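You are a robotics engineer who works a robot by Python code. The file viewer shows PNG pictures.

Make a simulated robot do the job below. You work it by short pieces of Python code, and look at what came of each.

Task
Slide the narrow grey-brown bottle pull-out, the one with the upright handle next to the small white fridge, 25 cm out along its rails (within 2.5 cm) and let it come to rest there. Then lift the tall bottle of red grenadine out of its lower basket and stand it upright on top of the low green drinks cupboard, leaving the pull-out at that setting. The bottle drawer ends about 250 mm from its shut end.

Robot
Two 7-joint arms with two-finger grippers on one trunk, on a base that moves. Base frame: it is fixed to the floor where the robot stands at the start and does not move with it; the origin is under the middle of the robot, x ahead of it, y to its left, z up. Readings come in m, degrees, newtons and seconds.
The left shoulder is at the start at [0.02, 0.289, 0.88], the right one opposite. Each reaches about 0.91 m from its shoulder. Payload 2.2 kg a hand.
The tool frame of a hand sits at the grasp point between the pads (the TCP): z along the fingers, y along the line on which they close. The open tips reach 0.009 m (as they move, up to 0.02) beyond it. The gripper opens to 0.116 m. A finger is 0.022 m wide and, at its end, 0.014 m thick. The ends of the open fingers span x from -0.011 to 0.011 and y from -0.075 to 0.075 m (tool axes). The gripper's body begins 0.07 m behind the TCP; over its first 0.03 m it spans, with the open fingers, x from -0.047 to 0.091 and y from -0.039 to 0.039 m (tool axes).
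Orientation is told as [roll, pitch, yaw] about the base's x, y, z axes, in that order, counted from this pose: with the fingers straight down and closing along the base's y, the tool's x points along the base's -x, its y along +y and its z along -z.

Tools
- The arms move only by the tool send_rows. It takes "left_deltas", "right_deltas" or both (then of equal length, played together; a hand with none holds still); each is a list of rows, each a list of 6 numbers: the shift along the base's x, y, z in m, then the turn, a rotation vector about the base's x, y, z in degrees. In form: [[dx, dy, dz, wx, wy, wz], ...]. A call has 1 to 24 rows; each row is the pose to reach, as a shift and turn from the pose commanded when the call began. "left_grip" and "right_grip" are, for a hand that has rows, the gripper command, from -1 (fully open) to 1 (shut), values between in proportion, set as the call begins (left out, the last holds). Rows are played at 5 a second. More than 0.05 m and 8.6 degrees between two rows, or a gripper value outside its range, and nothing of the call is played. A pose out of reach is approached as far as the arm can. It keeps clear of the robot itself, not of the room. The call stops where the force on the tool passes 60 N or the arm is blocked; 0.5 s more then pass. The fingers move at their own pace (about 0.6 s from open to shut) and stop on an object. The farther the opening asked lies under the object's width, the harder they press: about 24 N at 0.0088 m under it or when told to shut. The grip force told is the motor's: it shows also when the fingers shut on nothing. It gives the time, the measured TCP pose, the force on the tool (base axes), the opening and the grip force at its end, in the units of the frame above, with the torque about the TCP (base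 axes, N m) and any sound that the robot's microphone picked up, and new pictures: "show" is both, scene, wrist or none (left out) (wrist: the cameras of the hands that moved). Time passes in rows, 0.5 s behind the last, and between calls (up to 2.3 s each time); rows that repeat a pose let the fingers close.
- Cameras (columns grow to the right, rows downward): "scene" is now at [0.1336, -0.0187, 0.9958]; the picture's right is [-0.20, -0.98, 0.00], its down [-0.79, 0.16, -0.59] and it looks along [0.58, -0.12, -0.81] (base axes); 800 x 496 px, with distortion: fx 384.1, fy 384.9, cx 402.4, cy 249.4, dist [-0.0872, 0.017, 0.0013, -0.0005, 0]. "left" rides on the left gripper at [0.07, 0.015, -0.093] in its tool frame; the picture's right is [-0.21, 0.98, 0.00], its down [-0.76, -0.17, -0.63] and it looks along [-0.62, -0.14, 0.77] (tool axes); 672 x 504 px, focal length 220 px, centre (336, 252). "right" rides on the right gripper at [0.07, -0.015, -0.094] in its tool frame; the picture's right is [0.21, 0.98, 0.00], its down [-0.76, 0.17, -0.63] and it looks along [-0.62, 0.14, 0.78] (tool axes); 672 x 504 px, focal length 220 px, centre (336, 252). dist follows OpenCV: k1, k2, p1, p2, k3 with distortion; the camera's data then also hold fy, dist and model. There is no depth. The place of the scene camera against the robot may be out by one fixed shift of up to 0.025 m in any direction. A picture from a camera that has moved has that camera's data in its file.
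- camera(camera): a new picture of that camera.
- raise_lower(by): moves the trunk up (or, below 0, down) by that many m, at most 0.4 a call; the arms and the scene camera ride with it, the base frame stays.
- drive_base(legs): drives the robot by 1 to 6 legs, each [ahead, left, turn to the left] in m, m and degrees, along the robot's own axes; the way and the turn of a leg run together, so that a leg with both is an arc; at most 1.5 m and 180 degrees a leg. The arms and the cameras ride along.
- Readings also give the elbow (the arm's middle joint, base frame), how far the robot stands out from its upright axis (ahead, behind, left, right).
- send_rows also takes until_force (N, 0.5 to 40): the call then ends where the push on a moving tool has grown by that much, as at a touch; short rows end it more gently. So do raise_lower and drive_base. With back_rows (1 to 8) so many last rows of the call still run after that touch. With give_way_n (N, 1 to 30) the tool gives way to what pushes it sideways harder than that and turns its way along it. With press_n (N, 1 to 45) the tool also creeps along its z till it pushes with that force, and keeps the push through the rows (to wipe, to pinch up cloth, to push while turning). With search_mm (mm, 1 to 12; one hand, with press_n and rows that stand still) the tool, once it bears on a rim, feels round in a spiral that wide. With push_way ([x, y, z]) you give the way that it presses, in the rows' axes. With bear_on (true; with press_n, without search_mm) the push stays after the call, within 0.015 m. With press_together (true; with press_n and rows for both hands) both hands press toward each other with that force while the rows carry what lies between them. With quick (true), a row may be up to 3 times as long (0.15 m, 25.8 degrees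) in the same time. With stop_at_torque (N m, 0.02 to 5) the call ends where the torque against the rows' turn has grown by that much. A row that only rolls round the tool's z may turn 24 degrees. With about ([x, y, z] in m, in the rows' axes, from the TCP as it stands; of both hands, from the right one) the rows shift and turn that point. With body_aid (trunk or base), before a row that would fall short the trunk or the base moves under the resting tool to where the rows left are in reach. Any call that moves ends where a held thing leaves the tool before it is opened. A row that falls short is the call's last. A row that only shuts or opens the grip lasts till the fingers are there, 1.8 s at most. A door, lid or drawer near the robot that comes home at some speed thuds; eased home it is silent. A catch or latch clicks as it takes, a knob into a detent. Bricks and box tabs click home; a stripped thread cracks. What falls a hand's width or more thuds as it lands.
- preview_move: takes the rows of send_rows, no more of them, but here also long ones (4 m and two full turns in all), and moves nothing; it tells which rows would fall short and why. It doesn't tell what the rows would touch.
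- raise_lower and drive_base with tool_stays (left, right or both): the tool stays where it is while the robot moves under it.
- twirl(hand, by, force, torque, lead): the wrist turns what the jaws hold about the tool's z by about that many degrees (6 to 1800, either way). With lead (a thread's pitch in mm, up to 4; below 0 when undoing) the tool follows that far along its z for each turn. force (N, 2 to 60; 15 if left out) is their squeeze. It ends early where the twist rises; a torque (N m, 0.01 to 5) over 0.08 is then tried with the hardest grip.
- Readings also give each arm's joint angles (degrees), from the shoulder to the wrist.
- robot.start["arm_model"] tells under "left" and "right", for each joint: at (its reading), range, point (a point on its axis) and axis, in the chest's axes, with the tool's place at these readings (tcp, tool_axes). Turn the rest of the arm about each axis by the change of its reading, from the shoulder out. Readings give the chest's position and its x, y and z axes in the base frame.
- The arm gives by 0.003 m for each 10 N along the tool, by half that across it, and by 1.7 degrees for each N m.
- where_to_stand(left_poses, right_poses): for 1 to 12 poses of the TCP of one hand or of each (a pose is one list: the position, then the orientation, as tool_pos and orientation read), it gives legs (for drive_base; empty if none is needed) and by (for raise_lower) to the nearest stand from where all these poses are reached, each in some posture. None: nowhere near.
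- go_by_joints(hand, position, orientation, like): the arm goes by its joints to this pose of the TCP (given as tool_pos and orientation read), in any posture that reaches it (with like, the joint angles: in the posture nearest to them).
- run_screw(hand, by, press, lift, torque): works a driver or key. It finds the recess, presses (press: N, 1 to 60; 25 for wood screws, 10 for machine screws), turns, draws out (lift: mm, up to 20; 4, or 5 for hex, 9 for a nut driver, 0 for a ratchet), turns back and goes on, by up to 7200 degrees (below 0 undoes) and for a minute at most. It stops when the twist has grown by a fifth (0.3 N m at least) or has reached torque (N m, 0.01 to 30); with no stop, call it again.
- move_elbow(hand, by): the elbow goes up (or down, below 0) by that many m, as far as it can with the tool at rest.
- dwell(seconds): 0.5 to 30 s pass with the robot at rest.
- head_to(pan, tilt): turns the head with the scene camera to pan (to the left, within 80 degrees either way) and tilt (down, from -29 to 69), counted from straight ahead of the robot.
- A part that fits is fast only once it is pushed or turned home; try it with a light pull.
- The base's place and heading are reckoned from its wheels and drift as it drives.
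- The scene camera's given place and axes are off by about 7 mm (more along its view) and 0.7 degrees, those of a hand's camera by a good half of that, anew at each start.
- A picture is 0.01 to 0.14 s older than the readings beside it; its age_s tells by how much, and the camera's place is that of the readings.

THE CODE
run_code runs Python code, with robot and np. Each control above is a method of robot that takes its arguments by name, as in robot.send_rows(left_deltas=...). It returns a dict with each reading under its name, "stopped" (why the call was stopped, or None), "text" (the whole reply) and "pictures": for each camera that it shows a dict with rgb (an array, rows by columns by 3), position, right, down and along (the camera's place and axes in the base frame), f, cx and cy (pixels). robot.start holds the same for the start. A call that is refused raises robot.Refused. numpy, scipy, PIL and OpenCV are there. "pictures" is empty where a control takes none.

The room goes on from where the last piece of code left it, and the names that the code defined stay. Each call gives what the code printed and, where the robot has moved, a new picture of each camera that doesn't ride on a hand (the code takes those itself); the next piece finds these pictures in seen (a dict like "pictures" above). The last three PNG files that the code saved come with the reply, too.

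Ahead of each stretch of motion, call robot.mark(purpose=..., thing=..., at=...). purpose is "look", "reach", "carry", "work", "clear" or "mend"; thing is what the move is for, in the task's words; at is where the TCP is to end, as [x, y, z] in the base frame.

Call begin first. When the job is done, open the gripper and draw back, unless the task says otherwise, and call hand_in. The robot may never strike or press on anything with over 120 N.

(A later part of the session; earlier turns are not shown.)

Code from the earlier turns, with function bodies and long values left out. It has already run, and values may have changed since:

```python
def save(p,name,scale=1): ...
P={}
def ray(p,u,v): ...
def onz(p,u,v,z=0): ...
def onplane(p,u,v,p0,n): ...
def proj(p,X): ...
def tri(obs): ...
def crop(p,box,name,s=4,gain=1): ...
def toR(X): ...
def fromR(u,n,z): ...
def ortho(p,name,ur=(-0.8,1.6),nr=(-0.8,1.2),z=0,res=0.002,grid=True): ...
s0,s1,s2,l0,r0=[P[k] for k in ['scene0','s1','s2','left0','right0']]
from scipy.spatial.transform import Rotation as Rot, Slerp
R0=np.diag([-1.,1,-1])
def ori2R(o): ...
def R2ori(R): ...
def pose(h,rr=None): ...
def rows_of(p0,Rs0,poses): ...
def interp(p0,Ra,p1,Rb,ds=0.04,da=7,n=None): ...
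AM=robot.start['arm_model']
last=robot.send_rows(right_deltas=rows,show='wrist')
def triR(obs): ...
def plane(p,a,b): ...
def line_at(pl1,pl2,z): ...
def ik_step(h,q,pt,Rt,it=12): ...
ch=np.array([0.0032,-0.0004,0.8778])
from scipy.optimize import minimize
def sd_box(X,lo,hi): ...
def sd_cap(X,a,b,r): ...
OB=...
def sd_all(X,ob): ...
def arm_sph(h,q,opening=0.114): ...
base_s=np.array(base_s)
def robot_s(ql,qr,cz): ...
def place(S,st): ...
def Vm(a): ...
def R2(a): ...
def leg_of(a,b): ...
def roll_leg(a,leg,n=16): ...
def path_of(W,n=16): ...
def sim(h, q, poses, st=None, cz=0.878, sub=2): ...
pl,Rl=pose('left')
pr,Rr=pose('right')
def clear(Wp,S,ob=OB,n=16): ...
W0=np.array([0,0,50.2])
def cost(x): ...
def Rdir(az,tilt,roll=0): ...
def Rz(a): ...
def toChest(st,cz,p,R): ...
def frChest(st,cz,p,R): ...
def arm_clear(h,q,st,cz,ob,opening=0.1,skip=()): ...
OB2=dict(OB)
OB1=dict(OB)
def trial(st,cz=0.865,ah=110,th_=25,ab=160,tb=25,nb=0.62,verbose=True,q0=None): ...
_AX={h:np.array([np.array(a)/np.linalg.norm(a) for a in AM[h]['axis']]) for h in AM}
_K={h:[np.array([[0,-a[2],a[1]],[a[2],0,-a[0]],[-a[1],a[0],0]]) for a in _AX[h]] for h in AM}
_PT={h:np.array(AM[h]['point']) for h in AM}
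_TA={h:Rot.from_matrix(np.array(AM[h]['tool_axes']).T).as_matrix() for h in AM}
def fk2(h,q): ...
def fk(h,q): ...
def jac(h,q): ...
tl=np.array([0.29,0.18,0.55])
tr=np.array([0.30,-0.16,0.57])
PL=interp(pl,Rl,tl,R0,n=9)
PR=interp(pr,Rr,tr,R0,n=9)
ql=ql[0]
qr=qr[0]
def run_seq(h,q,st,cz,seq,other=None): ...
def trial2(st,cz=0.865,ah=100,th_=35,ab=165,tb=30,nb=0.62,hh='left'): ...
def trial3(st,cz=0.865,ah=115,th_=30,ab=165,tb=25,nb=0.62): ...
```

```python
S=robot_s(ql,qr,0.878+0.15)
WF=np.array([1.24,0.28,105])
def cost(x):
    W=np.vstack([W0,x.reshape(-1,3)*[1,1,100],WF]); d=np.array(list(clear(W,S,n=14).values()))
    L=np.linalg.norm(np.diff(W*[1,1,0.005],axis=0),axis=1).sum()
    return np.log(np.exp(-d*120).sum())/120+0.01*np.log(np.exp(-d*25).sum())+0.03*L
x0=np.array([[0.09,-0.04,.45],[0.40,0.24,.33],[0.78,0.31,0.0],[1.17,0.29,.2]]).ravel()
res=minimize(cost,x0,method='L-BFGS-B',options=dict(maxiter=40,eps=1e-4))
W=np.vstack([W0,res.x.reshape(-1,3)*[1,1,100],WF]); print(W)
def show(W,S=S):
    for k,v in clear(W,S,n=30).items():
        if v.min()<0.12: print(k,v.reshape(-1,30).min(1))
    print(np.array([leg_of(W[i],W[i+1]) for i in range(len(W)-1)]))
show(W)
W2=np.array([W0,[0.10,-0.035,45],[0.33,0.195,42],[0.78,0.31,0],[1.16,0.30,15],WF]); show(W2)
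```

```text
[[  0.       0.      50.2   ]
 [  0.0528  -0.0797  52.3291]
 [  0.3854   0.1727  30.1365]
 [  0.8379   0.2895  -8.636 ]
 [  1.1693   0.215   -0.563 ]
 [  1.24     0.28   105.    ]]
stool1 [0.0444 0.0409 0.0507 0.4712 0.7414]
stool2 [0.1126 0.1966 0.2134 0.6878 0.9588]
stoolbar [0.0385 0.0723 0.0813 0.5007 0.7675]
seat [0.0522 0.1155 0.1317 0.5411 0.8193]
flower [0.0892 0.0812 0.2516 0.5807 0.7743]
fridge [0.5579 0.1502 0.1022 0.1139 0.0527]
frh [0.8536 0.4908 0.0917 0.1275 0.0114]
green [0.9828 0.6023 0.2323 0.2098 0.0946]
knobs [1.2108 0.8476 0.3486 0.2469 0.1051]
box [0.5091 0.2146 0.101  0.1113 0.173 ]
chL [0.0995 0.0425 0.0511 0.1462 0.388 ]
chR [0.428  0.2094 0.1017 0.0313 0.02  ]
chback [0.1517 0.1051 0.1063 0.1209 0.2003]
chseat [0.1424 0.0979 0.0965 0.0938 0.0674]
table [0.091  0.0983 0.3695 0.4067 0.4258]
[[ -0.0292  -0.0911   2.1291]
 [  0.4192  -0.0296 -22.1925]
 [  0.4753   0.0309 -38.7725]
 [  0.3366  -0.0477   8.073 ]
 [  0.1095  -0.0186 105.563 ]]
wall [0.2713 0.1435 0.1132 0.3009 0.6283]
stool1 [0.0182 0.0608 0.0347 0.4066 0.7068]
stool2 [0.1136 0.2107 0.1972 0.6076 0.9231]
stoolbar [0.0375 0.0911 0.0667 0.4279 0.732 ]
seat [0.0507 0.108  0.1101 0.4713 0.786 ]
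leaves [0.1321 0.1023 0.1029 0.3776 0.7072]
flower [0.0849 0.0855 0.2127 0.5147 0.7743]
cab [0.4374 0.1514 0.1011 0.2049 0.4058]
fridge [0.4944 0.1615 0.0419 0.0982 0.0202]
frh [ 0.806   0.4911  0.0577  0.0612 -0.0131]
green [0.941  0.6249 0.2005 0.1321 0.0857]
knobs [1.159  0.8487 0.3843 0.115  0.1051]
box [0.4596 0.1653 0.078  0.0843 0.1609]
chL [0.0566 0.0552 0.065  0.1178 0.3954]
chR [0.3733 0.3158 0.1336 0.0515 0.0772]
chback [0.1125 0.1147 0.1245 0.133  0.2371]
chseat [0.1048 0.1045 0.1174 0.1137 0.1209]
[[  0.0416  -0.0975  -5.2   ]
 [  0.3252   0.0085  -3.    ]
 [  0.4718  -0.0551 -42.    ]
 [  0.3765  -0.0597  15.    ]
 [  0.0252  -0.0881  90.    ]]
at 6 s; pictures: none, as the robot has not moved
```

```python
WF=np.array([1.25,0.28,105])
x0=np.array([[0.053,-0.08,.52],[0.385,0.19,.32],[0.80,0.30,-0.04],[1.30,0.25,.0],[1.33,0.23,.75]]).ravel()
res=minimize(cost,x0,method='L-BFGS-B',options=dict(maxiter=50,eps=1e-4))
W=np.vstack([W0,res.x.reshape(-1,3)*[1,1,100],WF]); print(W); show(W)
W2=np.array([W0,[0.055,-0.075,46],[0.37,0.21,35],[0.80,0.30,-3],[1.30,0.27,0],[1.34,0.24,75],WF]); show(W2)
```

```text
[[  0.       0.      50.2   ]
 [  0.0244  -0.1236  52.5552]
 [  0.3687   0.1838  36.8936]
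 [  0.8349   0.2875  -9.329 ]
 [  1.1365   0.3149  13.9115]
 [  1.2915   0.1889  83.9338]
 [  1.25     0.28   105.    ]]
stool1 [0.0462 0.0487 0.0473 0.4671 0.6913 0.8637]
stool2 [0.1127 0.1992 0.2144 0.6835 0.9068 1.069 ]
stoolbar [0.0394 0.0796 0.0783 0.4966 0.7159 0.8855]
seat [0.0537 0.1223 0.1292 0.5368 0.7711 0.9305]
flower [0.0907 0.0833 0.2317 0.578  0.7923 0.7843]
fridge [0.5596 0.141  0.074  0.0967 0.0848 0.1153]
frh [0.8553 0.4879 0.0854 0.0996 0.0706 0.0676]
green [0.9844 0.6251 0.2272 0.1213 0.1159 0.0946]
knobs [1.2187 0.8368 0.3529 0.1162 0.1217 0.1001]
box [0.5108 0.186  0.0939 0.1113 0.1527 0.1861]
chL [0.1137 0.0485 0.0546 0.1456 0.385  0.5275]
chR [0.4456 0.2594 0.102  0.0679 0.0645 0.1455]
chback [0.1533 0.1078 0.1137 0.1237 0.2252 0.2881]
chseat [0.1419 0.1025 0.1032 0.1305 0.1094 0.1551]
table [0.0775 0.0788 0.3675 0.4388 0.447  0.4635]
[[ -0.0813  -0.0962   2.3552]
 [  0.4623  -0.024  -15.6616]
 [  0.4907  -0.0105 -46.2227]
 [  0.3045   0.0154  23.2405]
 [  0.0073  -0.2127  70.0223]
 [  0.0946   0.0345  21.0662]]
stool1 [0.0436 0.0573 0.0345 0.4389 0.8497 0.8637]
stool2 [0.1133 0.1939 0.1944 0.641  1.0652 1.069 ]
stoolbar [0.0383 0.0878 0.0665 0.4603 0.8755 0.8855]
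seat [0.0521 0.1107 0.1131 0.5045 0.9253 0.9305]
leaves [0.1332 0.1071 0.1074 0.4085 0.852  0.786 ]
flower [0.0887 0.0895 0.2304 0.5411 0.919  0.7843]
fridge [0.5577 0.1158 0.0598 0.104  0.0978 0.0699]
frh [0.8536 0.4745 0.0697 0.0963 0.0931 0.0307]
green [0.9828 0.6117 0.2119 0.1692 0.1183 0.0946]
knobs [1.2144 0.8268 0.3728 0.1885 0.097  0.0981]
box [0.5076 0.1646 0.0865 0.0949 0.2786 0.1838]
chL [0.0775 0.0498 0.0637 0.1285 0.5038 0.5275]
chR [0.4083 0.2708 0.1207 0.0925 0.1524 0.1701]
chback [0.1213 0.1118 0.1206 0.1287 0.3027 0.3049]
chseat [0.114  0.1021 0.1171 0.1544 0.1906 0.2001]
table [0.1178 0.1215 0.3949 0.4451 0.5009 0.5013]
[[ -0.0191  -0.091   -4.2   ]
 [  0.4253   0.0122 -11.    ]
 [  0.4463  -0.0326 -38.    ]
 [  0.5007  -0.0169   3.    ]
 [  0.0145  -0.0518  75.    ]
 [  0.0405   0.091   30.    ]]
at 6 s; pictures: none, as the robot has not moved
```

```python
robot.mark(purpose='reach',thing='the bottle pull-out (hands drawn in for the narrow aisle)',at=(tl+[0,0,0.15]).tolist())
last=robot.send_rows(left_deltas=rows_of(pl,Rl,PL),right_deltas=rows_of(pr,Rr,PR))
print(last['stopped'],last['left_joint angles'],last['right_joint angles'])
last=robot.raise_lower(by=0.15); print(last['stopped'])
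last=robot.head_to(pan=0,tilt=58); print(last['text'])
P['s3']=last['pictures']['scene']; ortho(P['s3'],'o.png')
for c in ('left','right'): P[c+'3']=robot.camera(camera=c)['pictures'][c]
```

```text
None [132.0, -10.9, 17.2, 137.8, 38.9, 8.7, -19.1] [132.7, -3.3, 24.7, 136.0, -94.9, -16.0, 114.5]
None
time_s: 13.4
left_tool_pos: [0.2892, 0.1806, 0.7003]
left_orientation: [-0.2, 0.0, 0.0]
left_contact_force: [0.7, -0.3, -0.2]
left_moment: [0.01, 0.02, 0.0]
left_opening: 0.1143
left_gripper_force: 0.1
left_joint angles: [131.9, -10.8, 17.1, 137.9, 38.3, 8.8, -18.6]
left_elbow: [0.3032, 0.2105, 1.2457]
right_tool_pos: [0.3008, -0.1599, 0.7205]
right_orientation: [0.0, 0.0, 0.1]
right_contact_force: [0.2, 0.0, -0.7]
right_moment: [-0.02, 0.05, 0.02]
right_opening: 0.1145
right_gripper_force: 0.1
right_joint angles: [132.5, -3.4, 24.7, 135.9, -95.4, -16.0, 115.1]
right_elbow: [0.3034, -0.252, 1.254]
trunk travel left (down, up): [-0.173, 0.317]
robot x, y, heading: [0.001, 0.0005, -0.3]
stands out: [0.387, 0.312, 0.356, 0.349]
chest position: [0.0041, -0.0005, 1.0301]
chest axes: [[1.0, 0.0, -0.0035], [0.0, 1.0, 0.0001], [0.0035, -0.0001, 1.0]]
head pan, tilt: [0.0, 58.0]
at 13 s; pictures: scene, o.png
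```

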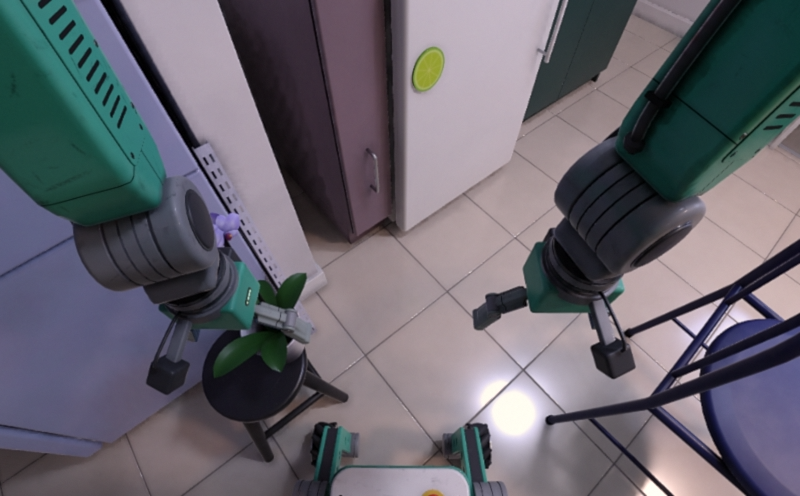

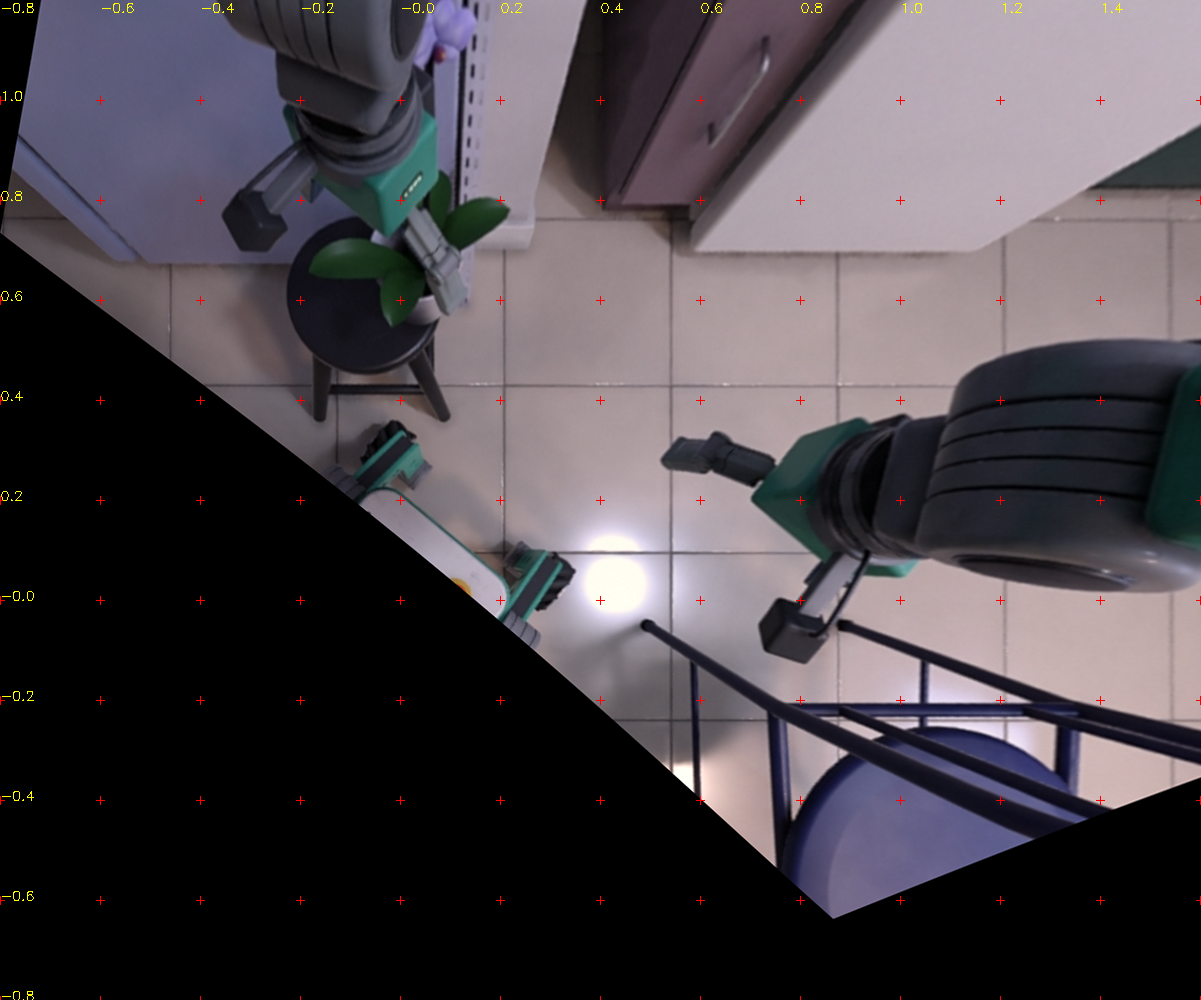

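```python
ql=np.array(last['left_joint angles']); qr=np.array(last['right_joint angles']); S=robot_s(ql,qr,1.03)
def odo(rr=None):
    x,y,h=(rr or last)['robot x, y, heading']; u,n,_=toR([x,y,0]); return np.array([u,n,h+50.5])
W=np.array([odo(),[0.05,-0.09,48],[0.27,0.135,43],[0.42,0.225,32],[0.83,0.29,-5],[1.16,0.30,12],[1.30,0.21,80],WF]); show(W)
legs=[leg_of(W[i],W[i+1]) for i in range(2)]
def tcp_at(st,h='left',cz=1.03,q=None):
    q=last[h+'_joint angles'] if q is None else q
    return fromR(*frChest(st,cz,fk(h,q)[0],R0)[0]).round(3).tolist()
if min(v.min() for v in clear(W[:3],S,n=30).values())>0.035:
    robot.mark(purpose='reach',thing='the bottle pull-out (drive past it to the cupboard side)',at=tcp_at(WF))
    last=robot.drive_base(legs=legs); print(last['text']); print(odo())
    P['s4']=last['pictures']['scene']; ortho(P['s4'],'o.png',ur=(-0.4,2.0))
    for c in ('left','right'): P[c+'4']=robot.camera(camera=c)['pictures'][c]
```

```text
stool1 [0.0433 0.0524 0.0645 0.0483 0.4662 0.7191 0.8637]
stool2 [0.1128 0.2153 0.2041 0.2211 0.6695 0.9344 1.069 ]
stoolbar [0.038  0.0831 0.0945 0.0793 0.4879 0.7437 0.8855]
seat [0.0516 0.1116 0.116  0.1276 0.5333 0.7982 0.9305]
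leaves [0.1328 0.1033 0.1047 0.129  0.4358 0.7108 0.786 ]
flower [0.0884 0.0792 0.1696 0.2597 0.5649 0.817  0.7843]
fridge [0.5577 0.2485 0.0897 0.0643 0.1037 0.0913 0.0989]
frh [0.8532 0.5724 0.44   0.0728 0.1049 0.0753 0.0542]
green [0.9823 0.7066 0.5566 0.2151 0.1438 0.1261 0.0946]
knobs [1.2167 0.9288 0.785  0.3526 0.1179 0.1189 0.1001]
box [0.5079 0.2348 0.1576 0.0926 0.1054 0.1833 0.1861]
chL [0.0836 0.0581 0.0811 0.051  0.1313 0.4118 0.5204]
chR [0.4149 0.3198 0.2422 0.1185 0.0616 0.0703 0.1377]
chback [0.1264 0.1155 0.1119 0.1227 0.1248 0.2323 0.2902]
chseat [0.1179 0.1082 0.1086 0.1033 0.1241 0.1153 0.1592]
table [0.1011 0.1029 0.3027 0.415  0.4396 0.4543 0.4941]
[[ -0.0363  -0.0972  -2.2   ]
 [  0.3148   0.0008  -5.    ]
 [  0.1741  -0.0199 -11.    ]
 [  0.4211  -0.0331 -37.    ]
 [  0.3312  -0.0102  17.    ]
 [  0.0345  -0.1732  68.    ]
 [  0.0727   0.0473  25.    ]]
time_s: 16.5
left_tool_pos: [0.5885, 0.0175, 0.7013]
left_orientation: [-0.3, 0.0, -7.2]
left_contact_force: [0.4, -0.3, -0.2]
left_moment: [0.0, 0.0, 0.02]
left_opening: 0.1143
left_gripper_force: 0.1
left_joint angles: [132.0, -10.8, 17.2, 137.9, 38.3, 8.9, -18.5]
left_elbow: [0.6066, 0.0448, 1.248]
right_tool_pos: [0.5589, -0.3228, 0.7216]
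right_orientation: [-0.2, -0.1, -7.2]
right_contact_force: [-0.5, -0.5, 0.2]
right_moment: [0.0, 0.04, 0.0]
right_opening: 0.1145
right_gripper_force: 0.1
right_joint angles: [132.5, -3.4, 24.7, 135.9, -95.4, -16.0, 115.1]
right_elbow: [0.5513, -0.4179, 1.2566]
trunk travel left (down, up): [-0.174, 0.316]
robot x, y, heading: [0.2795, -0.1257, -7.0]
stands out: [0.388, 0.311, 0.356, 0.349]
chest position: [0.2825, -0.127, 1.0289]
chest axes: [[0.992, -0.1259, -0.0041], [0.1259, 0.992, 0.0001], [0.0041, -0.0006, 1.0]]
head pan, tilt: [0.1, 58.0]
[ 0.2748  0.1357 43.5   ]
at 16 s; pictures: scene, o.png
```

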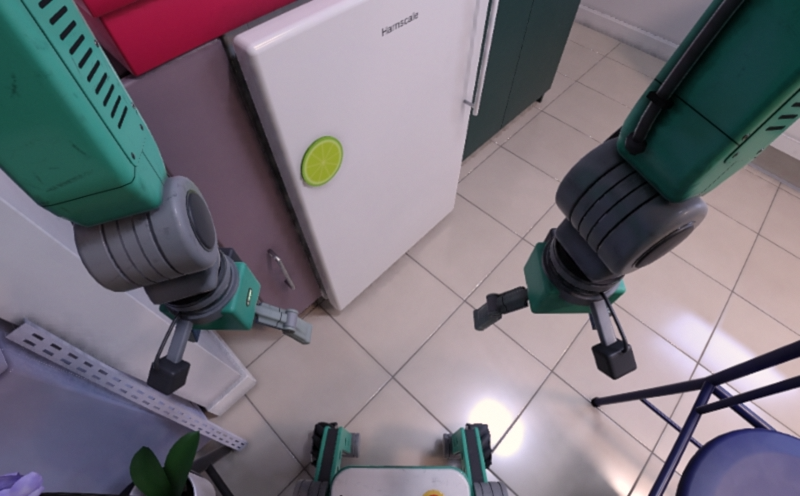

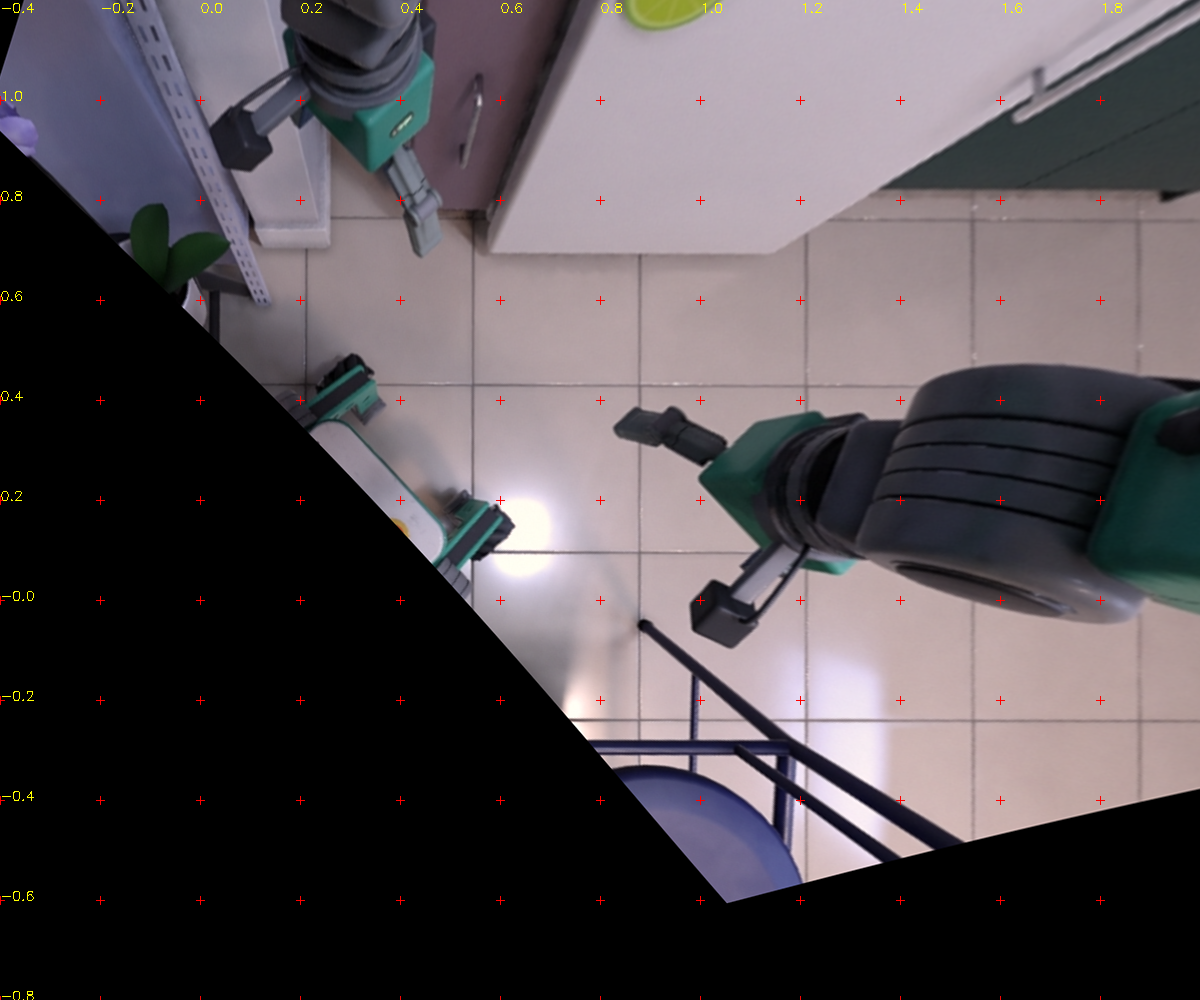

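```python
s3,s4=P['s3'],P['s4']
crop(s4,(250,230,330,320),'c1.png',10,1.5)
crop(s3,(345,130,405,210),'c2.png',10,1.5)
save(P['left4'],'l4.png',2)
print('fr handle bot',triR([(s4,475,115),(s3,546,63),(s0,469,38),(s1,505.5,302.5)]))
print('magnet',triR([(s4,322,161),(s3,428,69),(s0,343.5,44),(s1,392,311)]))
print('door TR',triR([(s4,221,39),(s1,345,206)]))
print('box corner',triR([(s4,136,76),(s1,293.5,213.5)]))
```

```text
fr handle bot (array([1.072 , 0.6375, 0.5018]), [0.0028, 0.0032, 0.0011, 0.0038])
magnet (array([0.6352, 0.6805, 0.6294]), [0.0014, 0.0015, 0.0004, 0.0024])
door TR (array([0.5612, 0.7373, 0.8747]), [0.002, 0.002])
box corner (array([0.4434, 0.7332, 0.8823]), [0.0018, 0.0018])
at 16 s; pictures: c1.png, c2.png, l4.png
```

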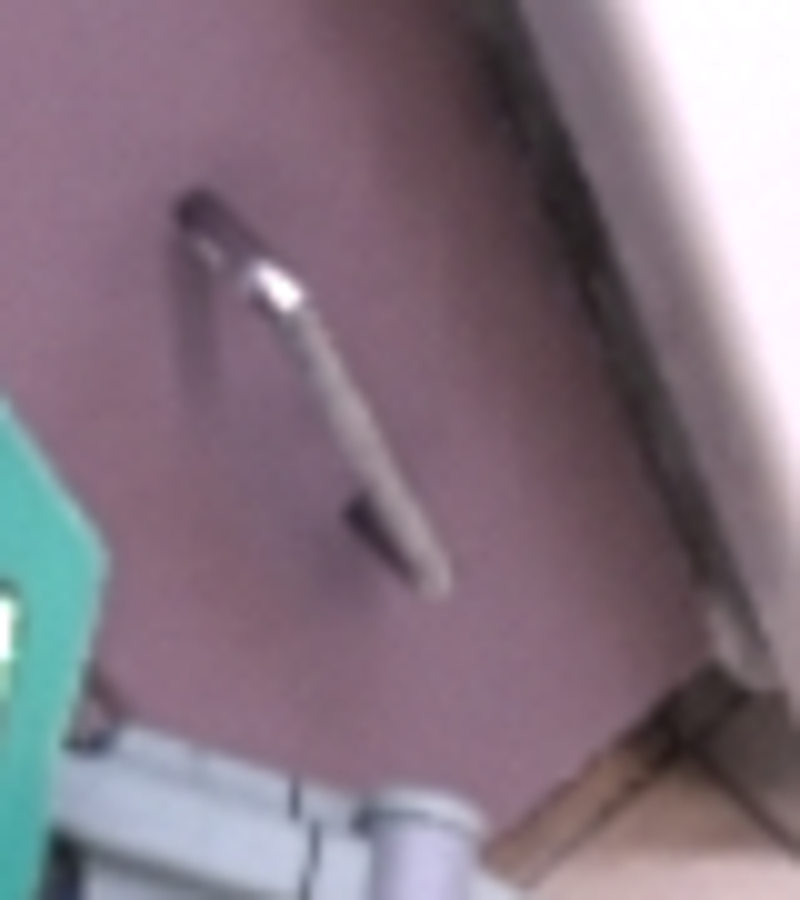

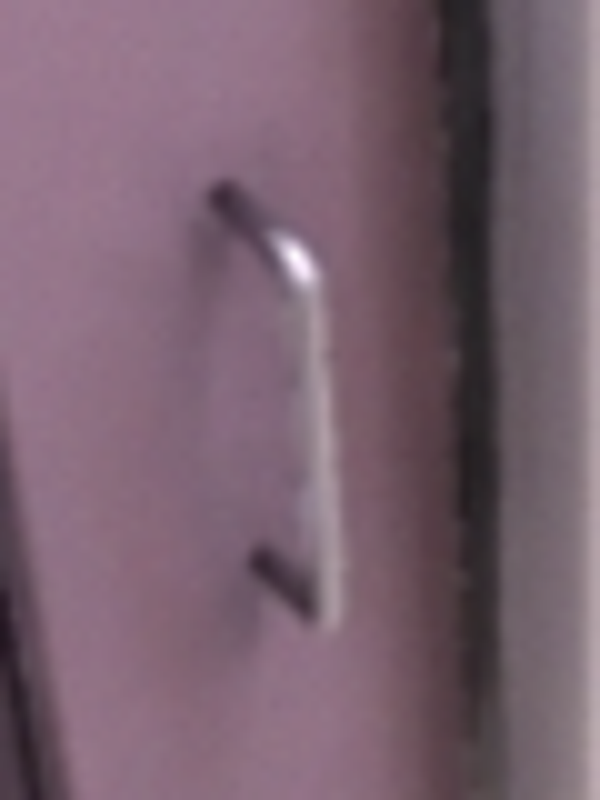

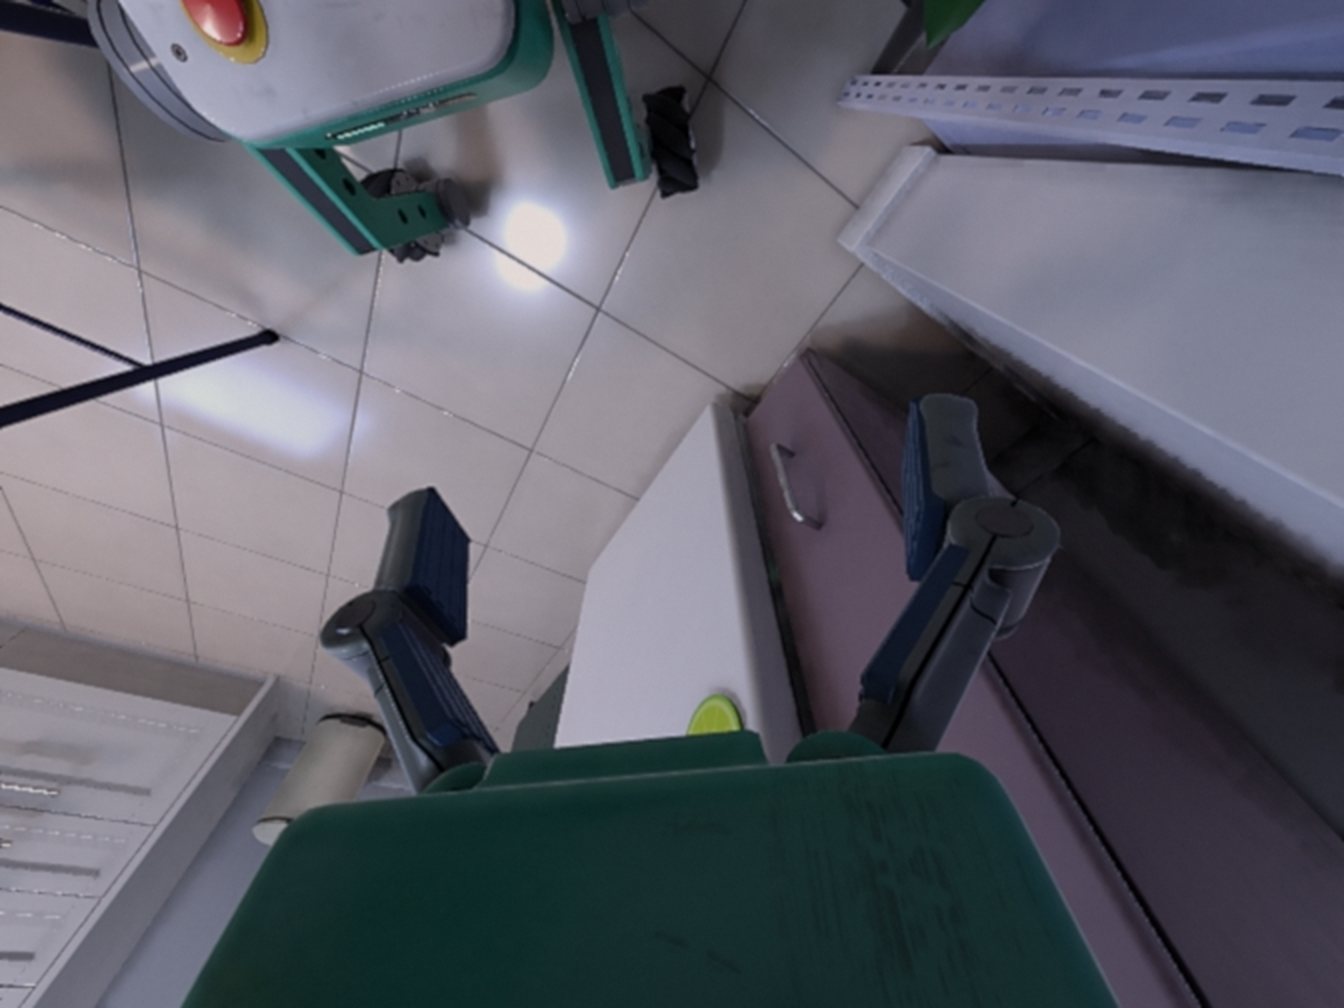

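```python
l4=P['left4']
print('post up',triR([(s4,250+19.5-.5,230+21.2-.5),(s3,345+22.3-.5,130+19.8-.5),(s0,260+215/7-.5,120+190/7-.5),(s1,290+353/9-.5,380+172/9-.5)]))
print('post lo',triR([(s4,250+36.0-.5,230+51.2-.5),(s3,345+26.3-.5,130+56.2-.5),(s0,260+303/7-.5,120+500/7-.5),(s1,290+393/9-.5,380+582/9-.5)]))
print('bar lo',triR([(s4,250+43.3-.5,230+58.2-.5),(s3,345+32.9-.5,130+61.8-.5),(s0,260+360/7-.5,120+525/7-.5),(s1,290+465/9-.5,380+640/9-.5)]))
print('with l4: post up',triR([(s4,269,250.7),(s3,366.8,149.3),(l4,818/2,524/2)]),'bar lo',triR([(s4,292.8,287.7),(s3,377.4,191.3),(l4,774/2,448/2)]))
crop(s4,(70,0,310,110),'c1.png',6,1.4)
crop(s1,(250,180,390,240),'c2.png',10,1.3)
```

```text
post up (array([0.4834, 0.7334, 0.436 ]), [0.0021, 0.0025, 0.0004, 0.0044])
post lo (array([0.4832, 0.7331, 0.294 ]), [0.0013, 0.0026, 0.0007, 0.0044])
bar lo (array([0.4829, 0.7   , 0.3006]), [0.0009, 0.0033, 0.0006, 0.0034])
with l4: post up (array([0.4837, 0.7247, 0.4426]), [0.0016, 0.0053, 0.006]) bar lo (array([0.4847, 0.6945, 0.3077]), [0.0023, 0.0067, 0.0084])
at 16 s; pictures: c1.png, c2.png
```

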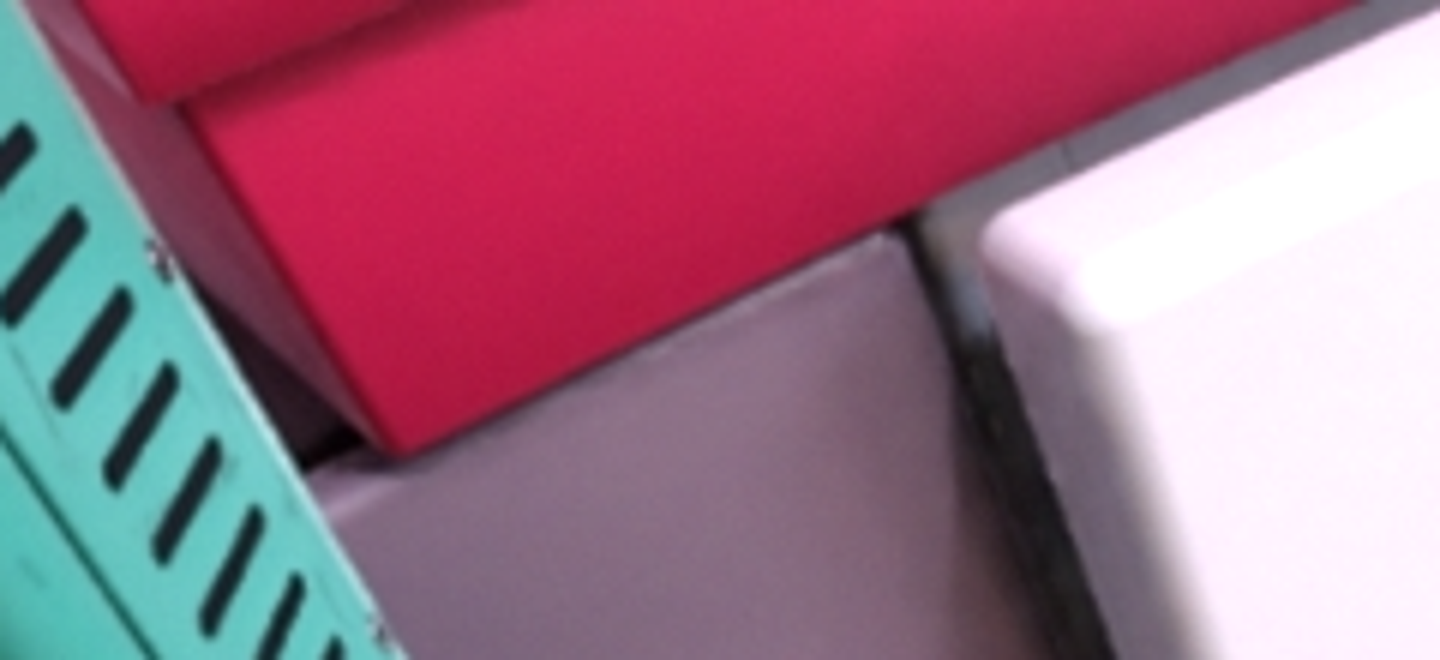

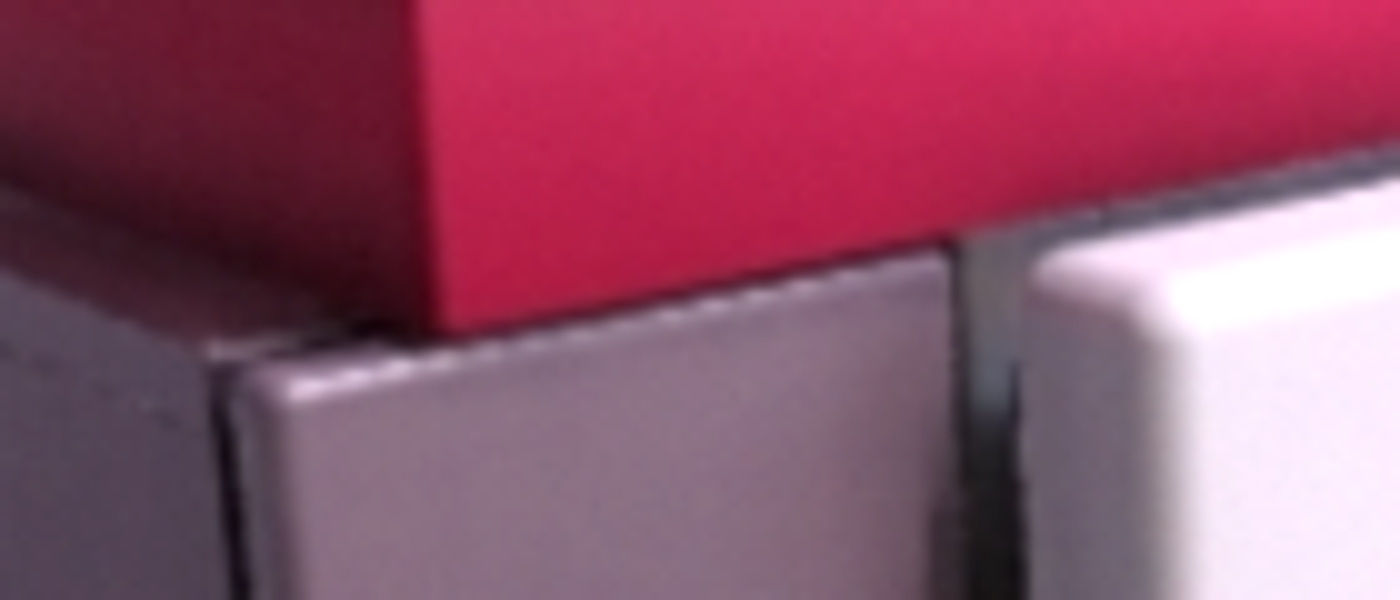

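```python
for ob in (OB,OB1,OB2):
    ob['fridge']=('b',(0.567,0.681,0),(1.13,1.3,0.88)); ob['frh']=('c',(1.072,0.6375,0.5),(1.072,0.6375,0.85),0.009); ob['box']=('b',(0.435,0.725,0.88),(0.92,1.08,0.985))
WF=np.array([1.25,0.275,105])
W=np.array([odo(),[0.42,0.217,32],[0.83,0.285,-5],[1.17,0.30,12],[1.31,0.20,82],WF]); show(W)
if min(v.min() for v in clear(W[:4],S,n=30).values())>0.04:
    last=robot.drive_base(legs=[leg_of(W[i],W[i+1]) for i in range(3)]); print(last['text']); print(odo())
    P['s5']=last['pictures']['scene']; ortho(P['s5'],'o.png',ur=(0.4,2.8))
```

```text
stool1 [0.071  0.0532 0.4659 0.7274 0.863 ]
stoolbar [0.1006 0.0839 0.4878 0.7521 0.8849]
leaves [0.1067 0.1335 0.4364 0.7202 0.7859]
fridge [0.0924 0.0674 0.1015 0.0958 0.1066]
frh [0.441  0.073  0.1051 0.0835 0.0601]
green [0.5596 0.2202 0.1438 0.1283 0.0996]
knobs [0.7894 0.3555 0.1143 0.115  0.1045]
box [0.1409 0.0741 0.086  0.1726 0.1674]
chL [0.0783 0.0454 0.1268 0.4145 0.5247]
chR [0.2354 0.1137 0.0613 0.0771 0.1542]
chback [0.1111 0.1195 0.1227 0.237  0.3004]
chseat [0.1049 0.0977 0.1238 0.1214 0.1692]
[[  0.1649  -0.0247 -11.5   ]
 [  0.4218  -0.0301 -37.    ]
 [  0.3415  -0.0058  17.    ]
 [  0.0238  -0.1817  70.    ]
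 [  0.0791   0.0557  23.    ]]
time_s: 22.1
left_tool_pos: [1.3254, -0.758, 0.7015]
left_orientation: [-0.3, -0.1, -38.2]
left_contact_force: [-0.7, -0.2, 0.1]
left_moment: [-0.01, 0.0, 0.01]
left_opening: 0.1143
left_gripper_force: 0.0
left_joint angles: [132.0, -10.8, 17.2, 138.0, 38.3, 8.9, -18.5]
left_elbow: [1.3589, -0.7398, 1.2456]
right_tool_pos: [1.1257, -1.0322, 0.7219]
right_orientation: [-0.2, 0.1, -38.1]
right_contact_force: [-0.3, 0.3, 0.2]
right_moment: [-0.02, -0.05, 0.01]
right_opening: 0.1145
right_gripper_force: 0.1
right_joint angles: [132.6, -3.4, 24.7, 136.0, -95.5, -16.0, 115.2]
right_elbow: [1.0721, -1.1105, 1.2544]
trunk travel left (down, up): [-0.174, 0.316]
robot x, y, heading: [0.991, -0.7171, -38.2]
stands out: [0.386, 0.311, 0.356, 0.349]
chest position: [0.9904, -0.7232, 1.0289]
chest axes: [[0.7864, -0.6177, -0.0031], [0.6177, 0.7864, 0.0001], [0.0024, -0.002, 1.0]]
head pan, tilt: [0.1, 58.0]
[ 1.1837  0.3085 12.3   ]
at 22 s; pictures: scene, o.png
```

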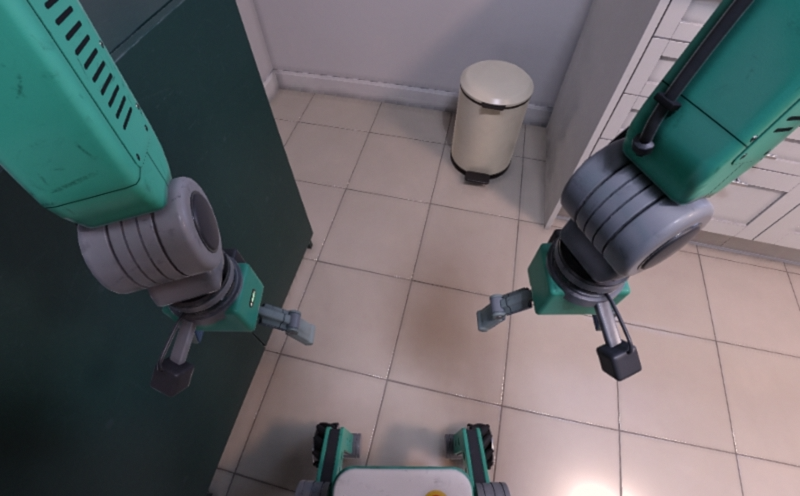

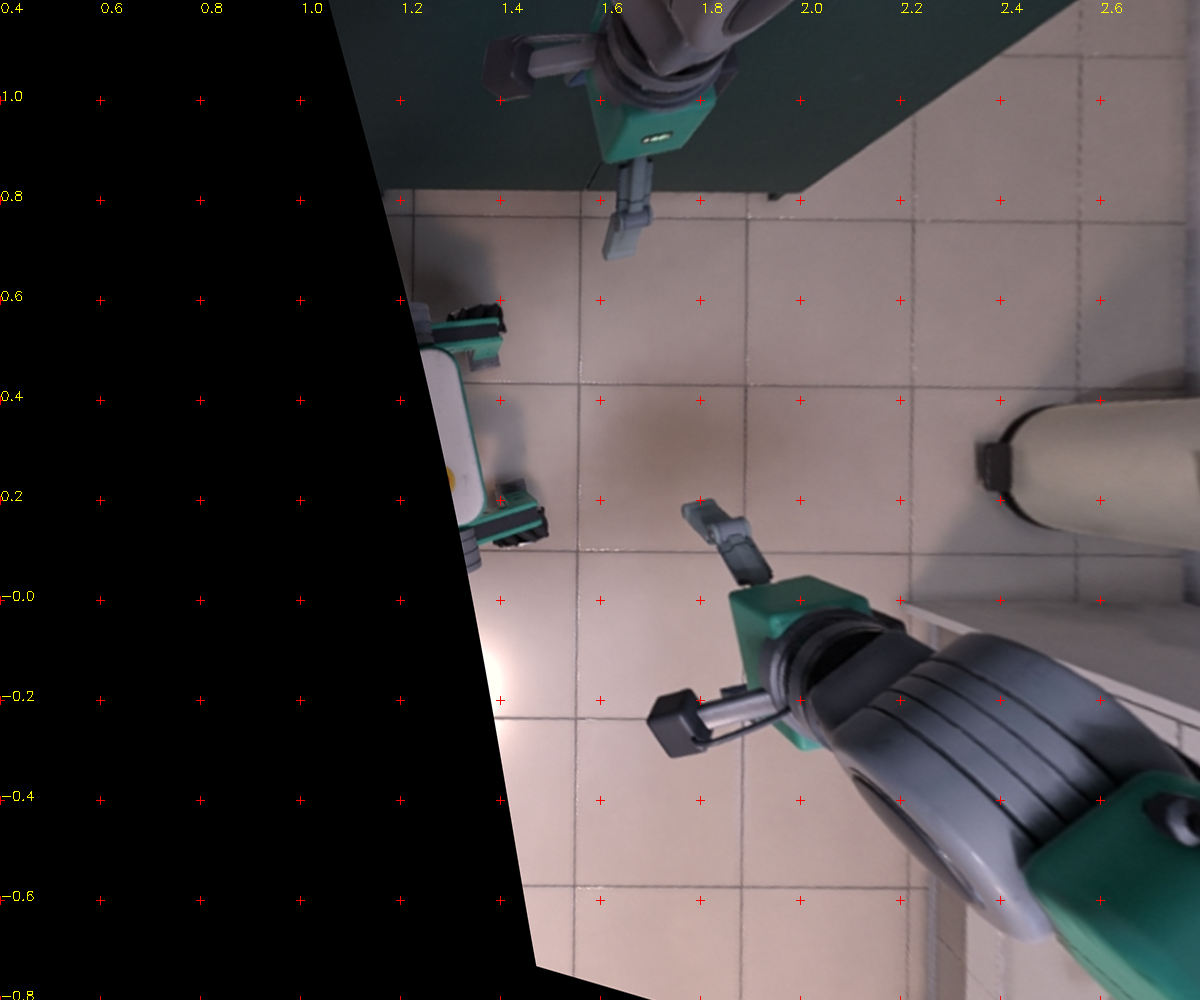

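```python
cur=odo()+[-0.016,-0.006,0.5]
W=np.array([cur,[1.31,0.20,82],WF]); show(W)
Sx=robot_s(ql,qr,0.865); print({k:float((v-Sx[:,3]).min().round(3)) for k,v in sd_all(place(Sx,WF),OB).items() if (v-Sx[:,3]).min()<0.15})
if min(v.min() for v in clear(W,S,n=30).values())>0.04:
    last=robot.drive_base(legs=[leg_of(W[i],W[i+1]) for i in range(2)]); print(last['stopped'],odo())
    P['s6']=last['pictures']['scene']; ortho(P['s6'],'o.png',ur=(0.0,2.4)); save(P['s6'],'s6.png',2)
```

```text
fridge [0.0942 0.1066]
frh [0.0826 0.0601]
green [0.1253 0.0996]
knobs [0.113  0.1045]
chR [0.078  0.1542]
[[ 0.0222 -0.1852 69.2   ]
 [ 0.0791  0.0557 23.    ]]
{'fridge': 0.107, 'frh': 0.083, 'green': 0.082, 'knobs': 0.108, 'box': 0.142}
None [  1.2657   0.2725 106.    ]
at 27 s; pictures: scene, o.png, s6.png
```

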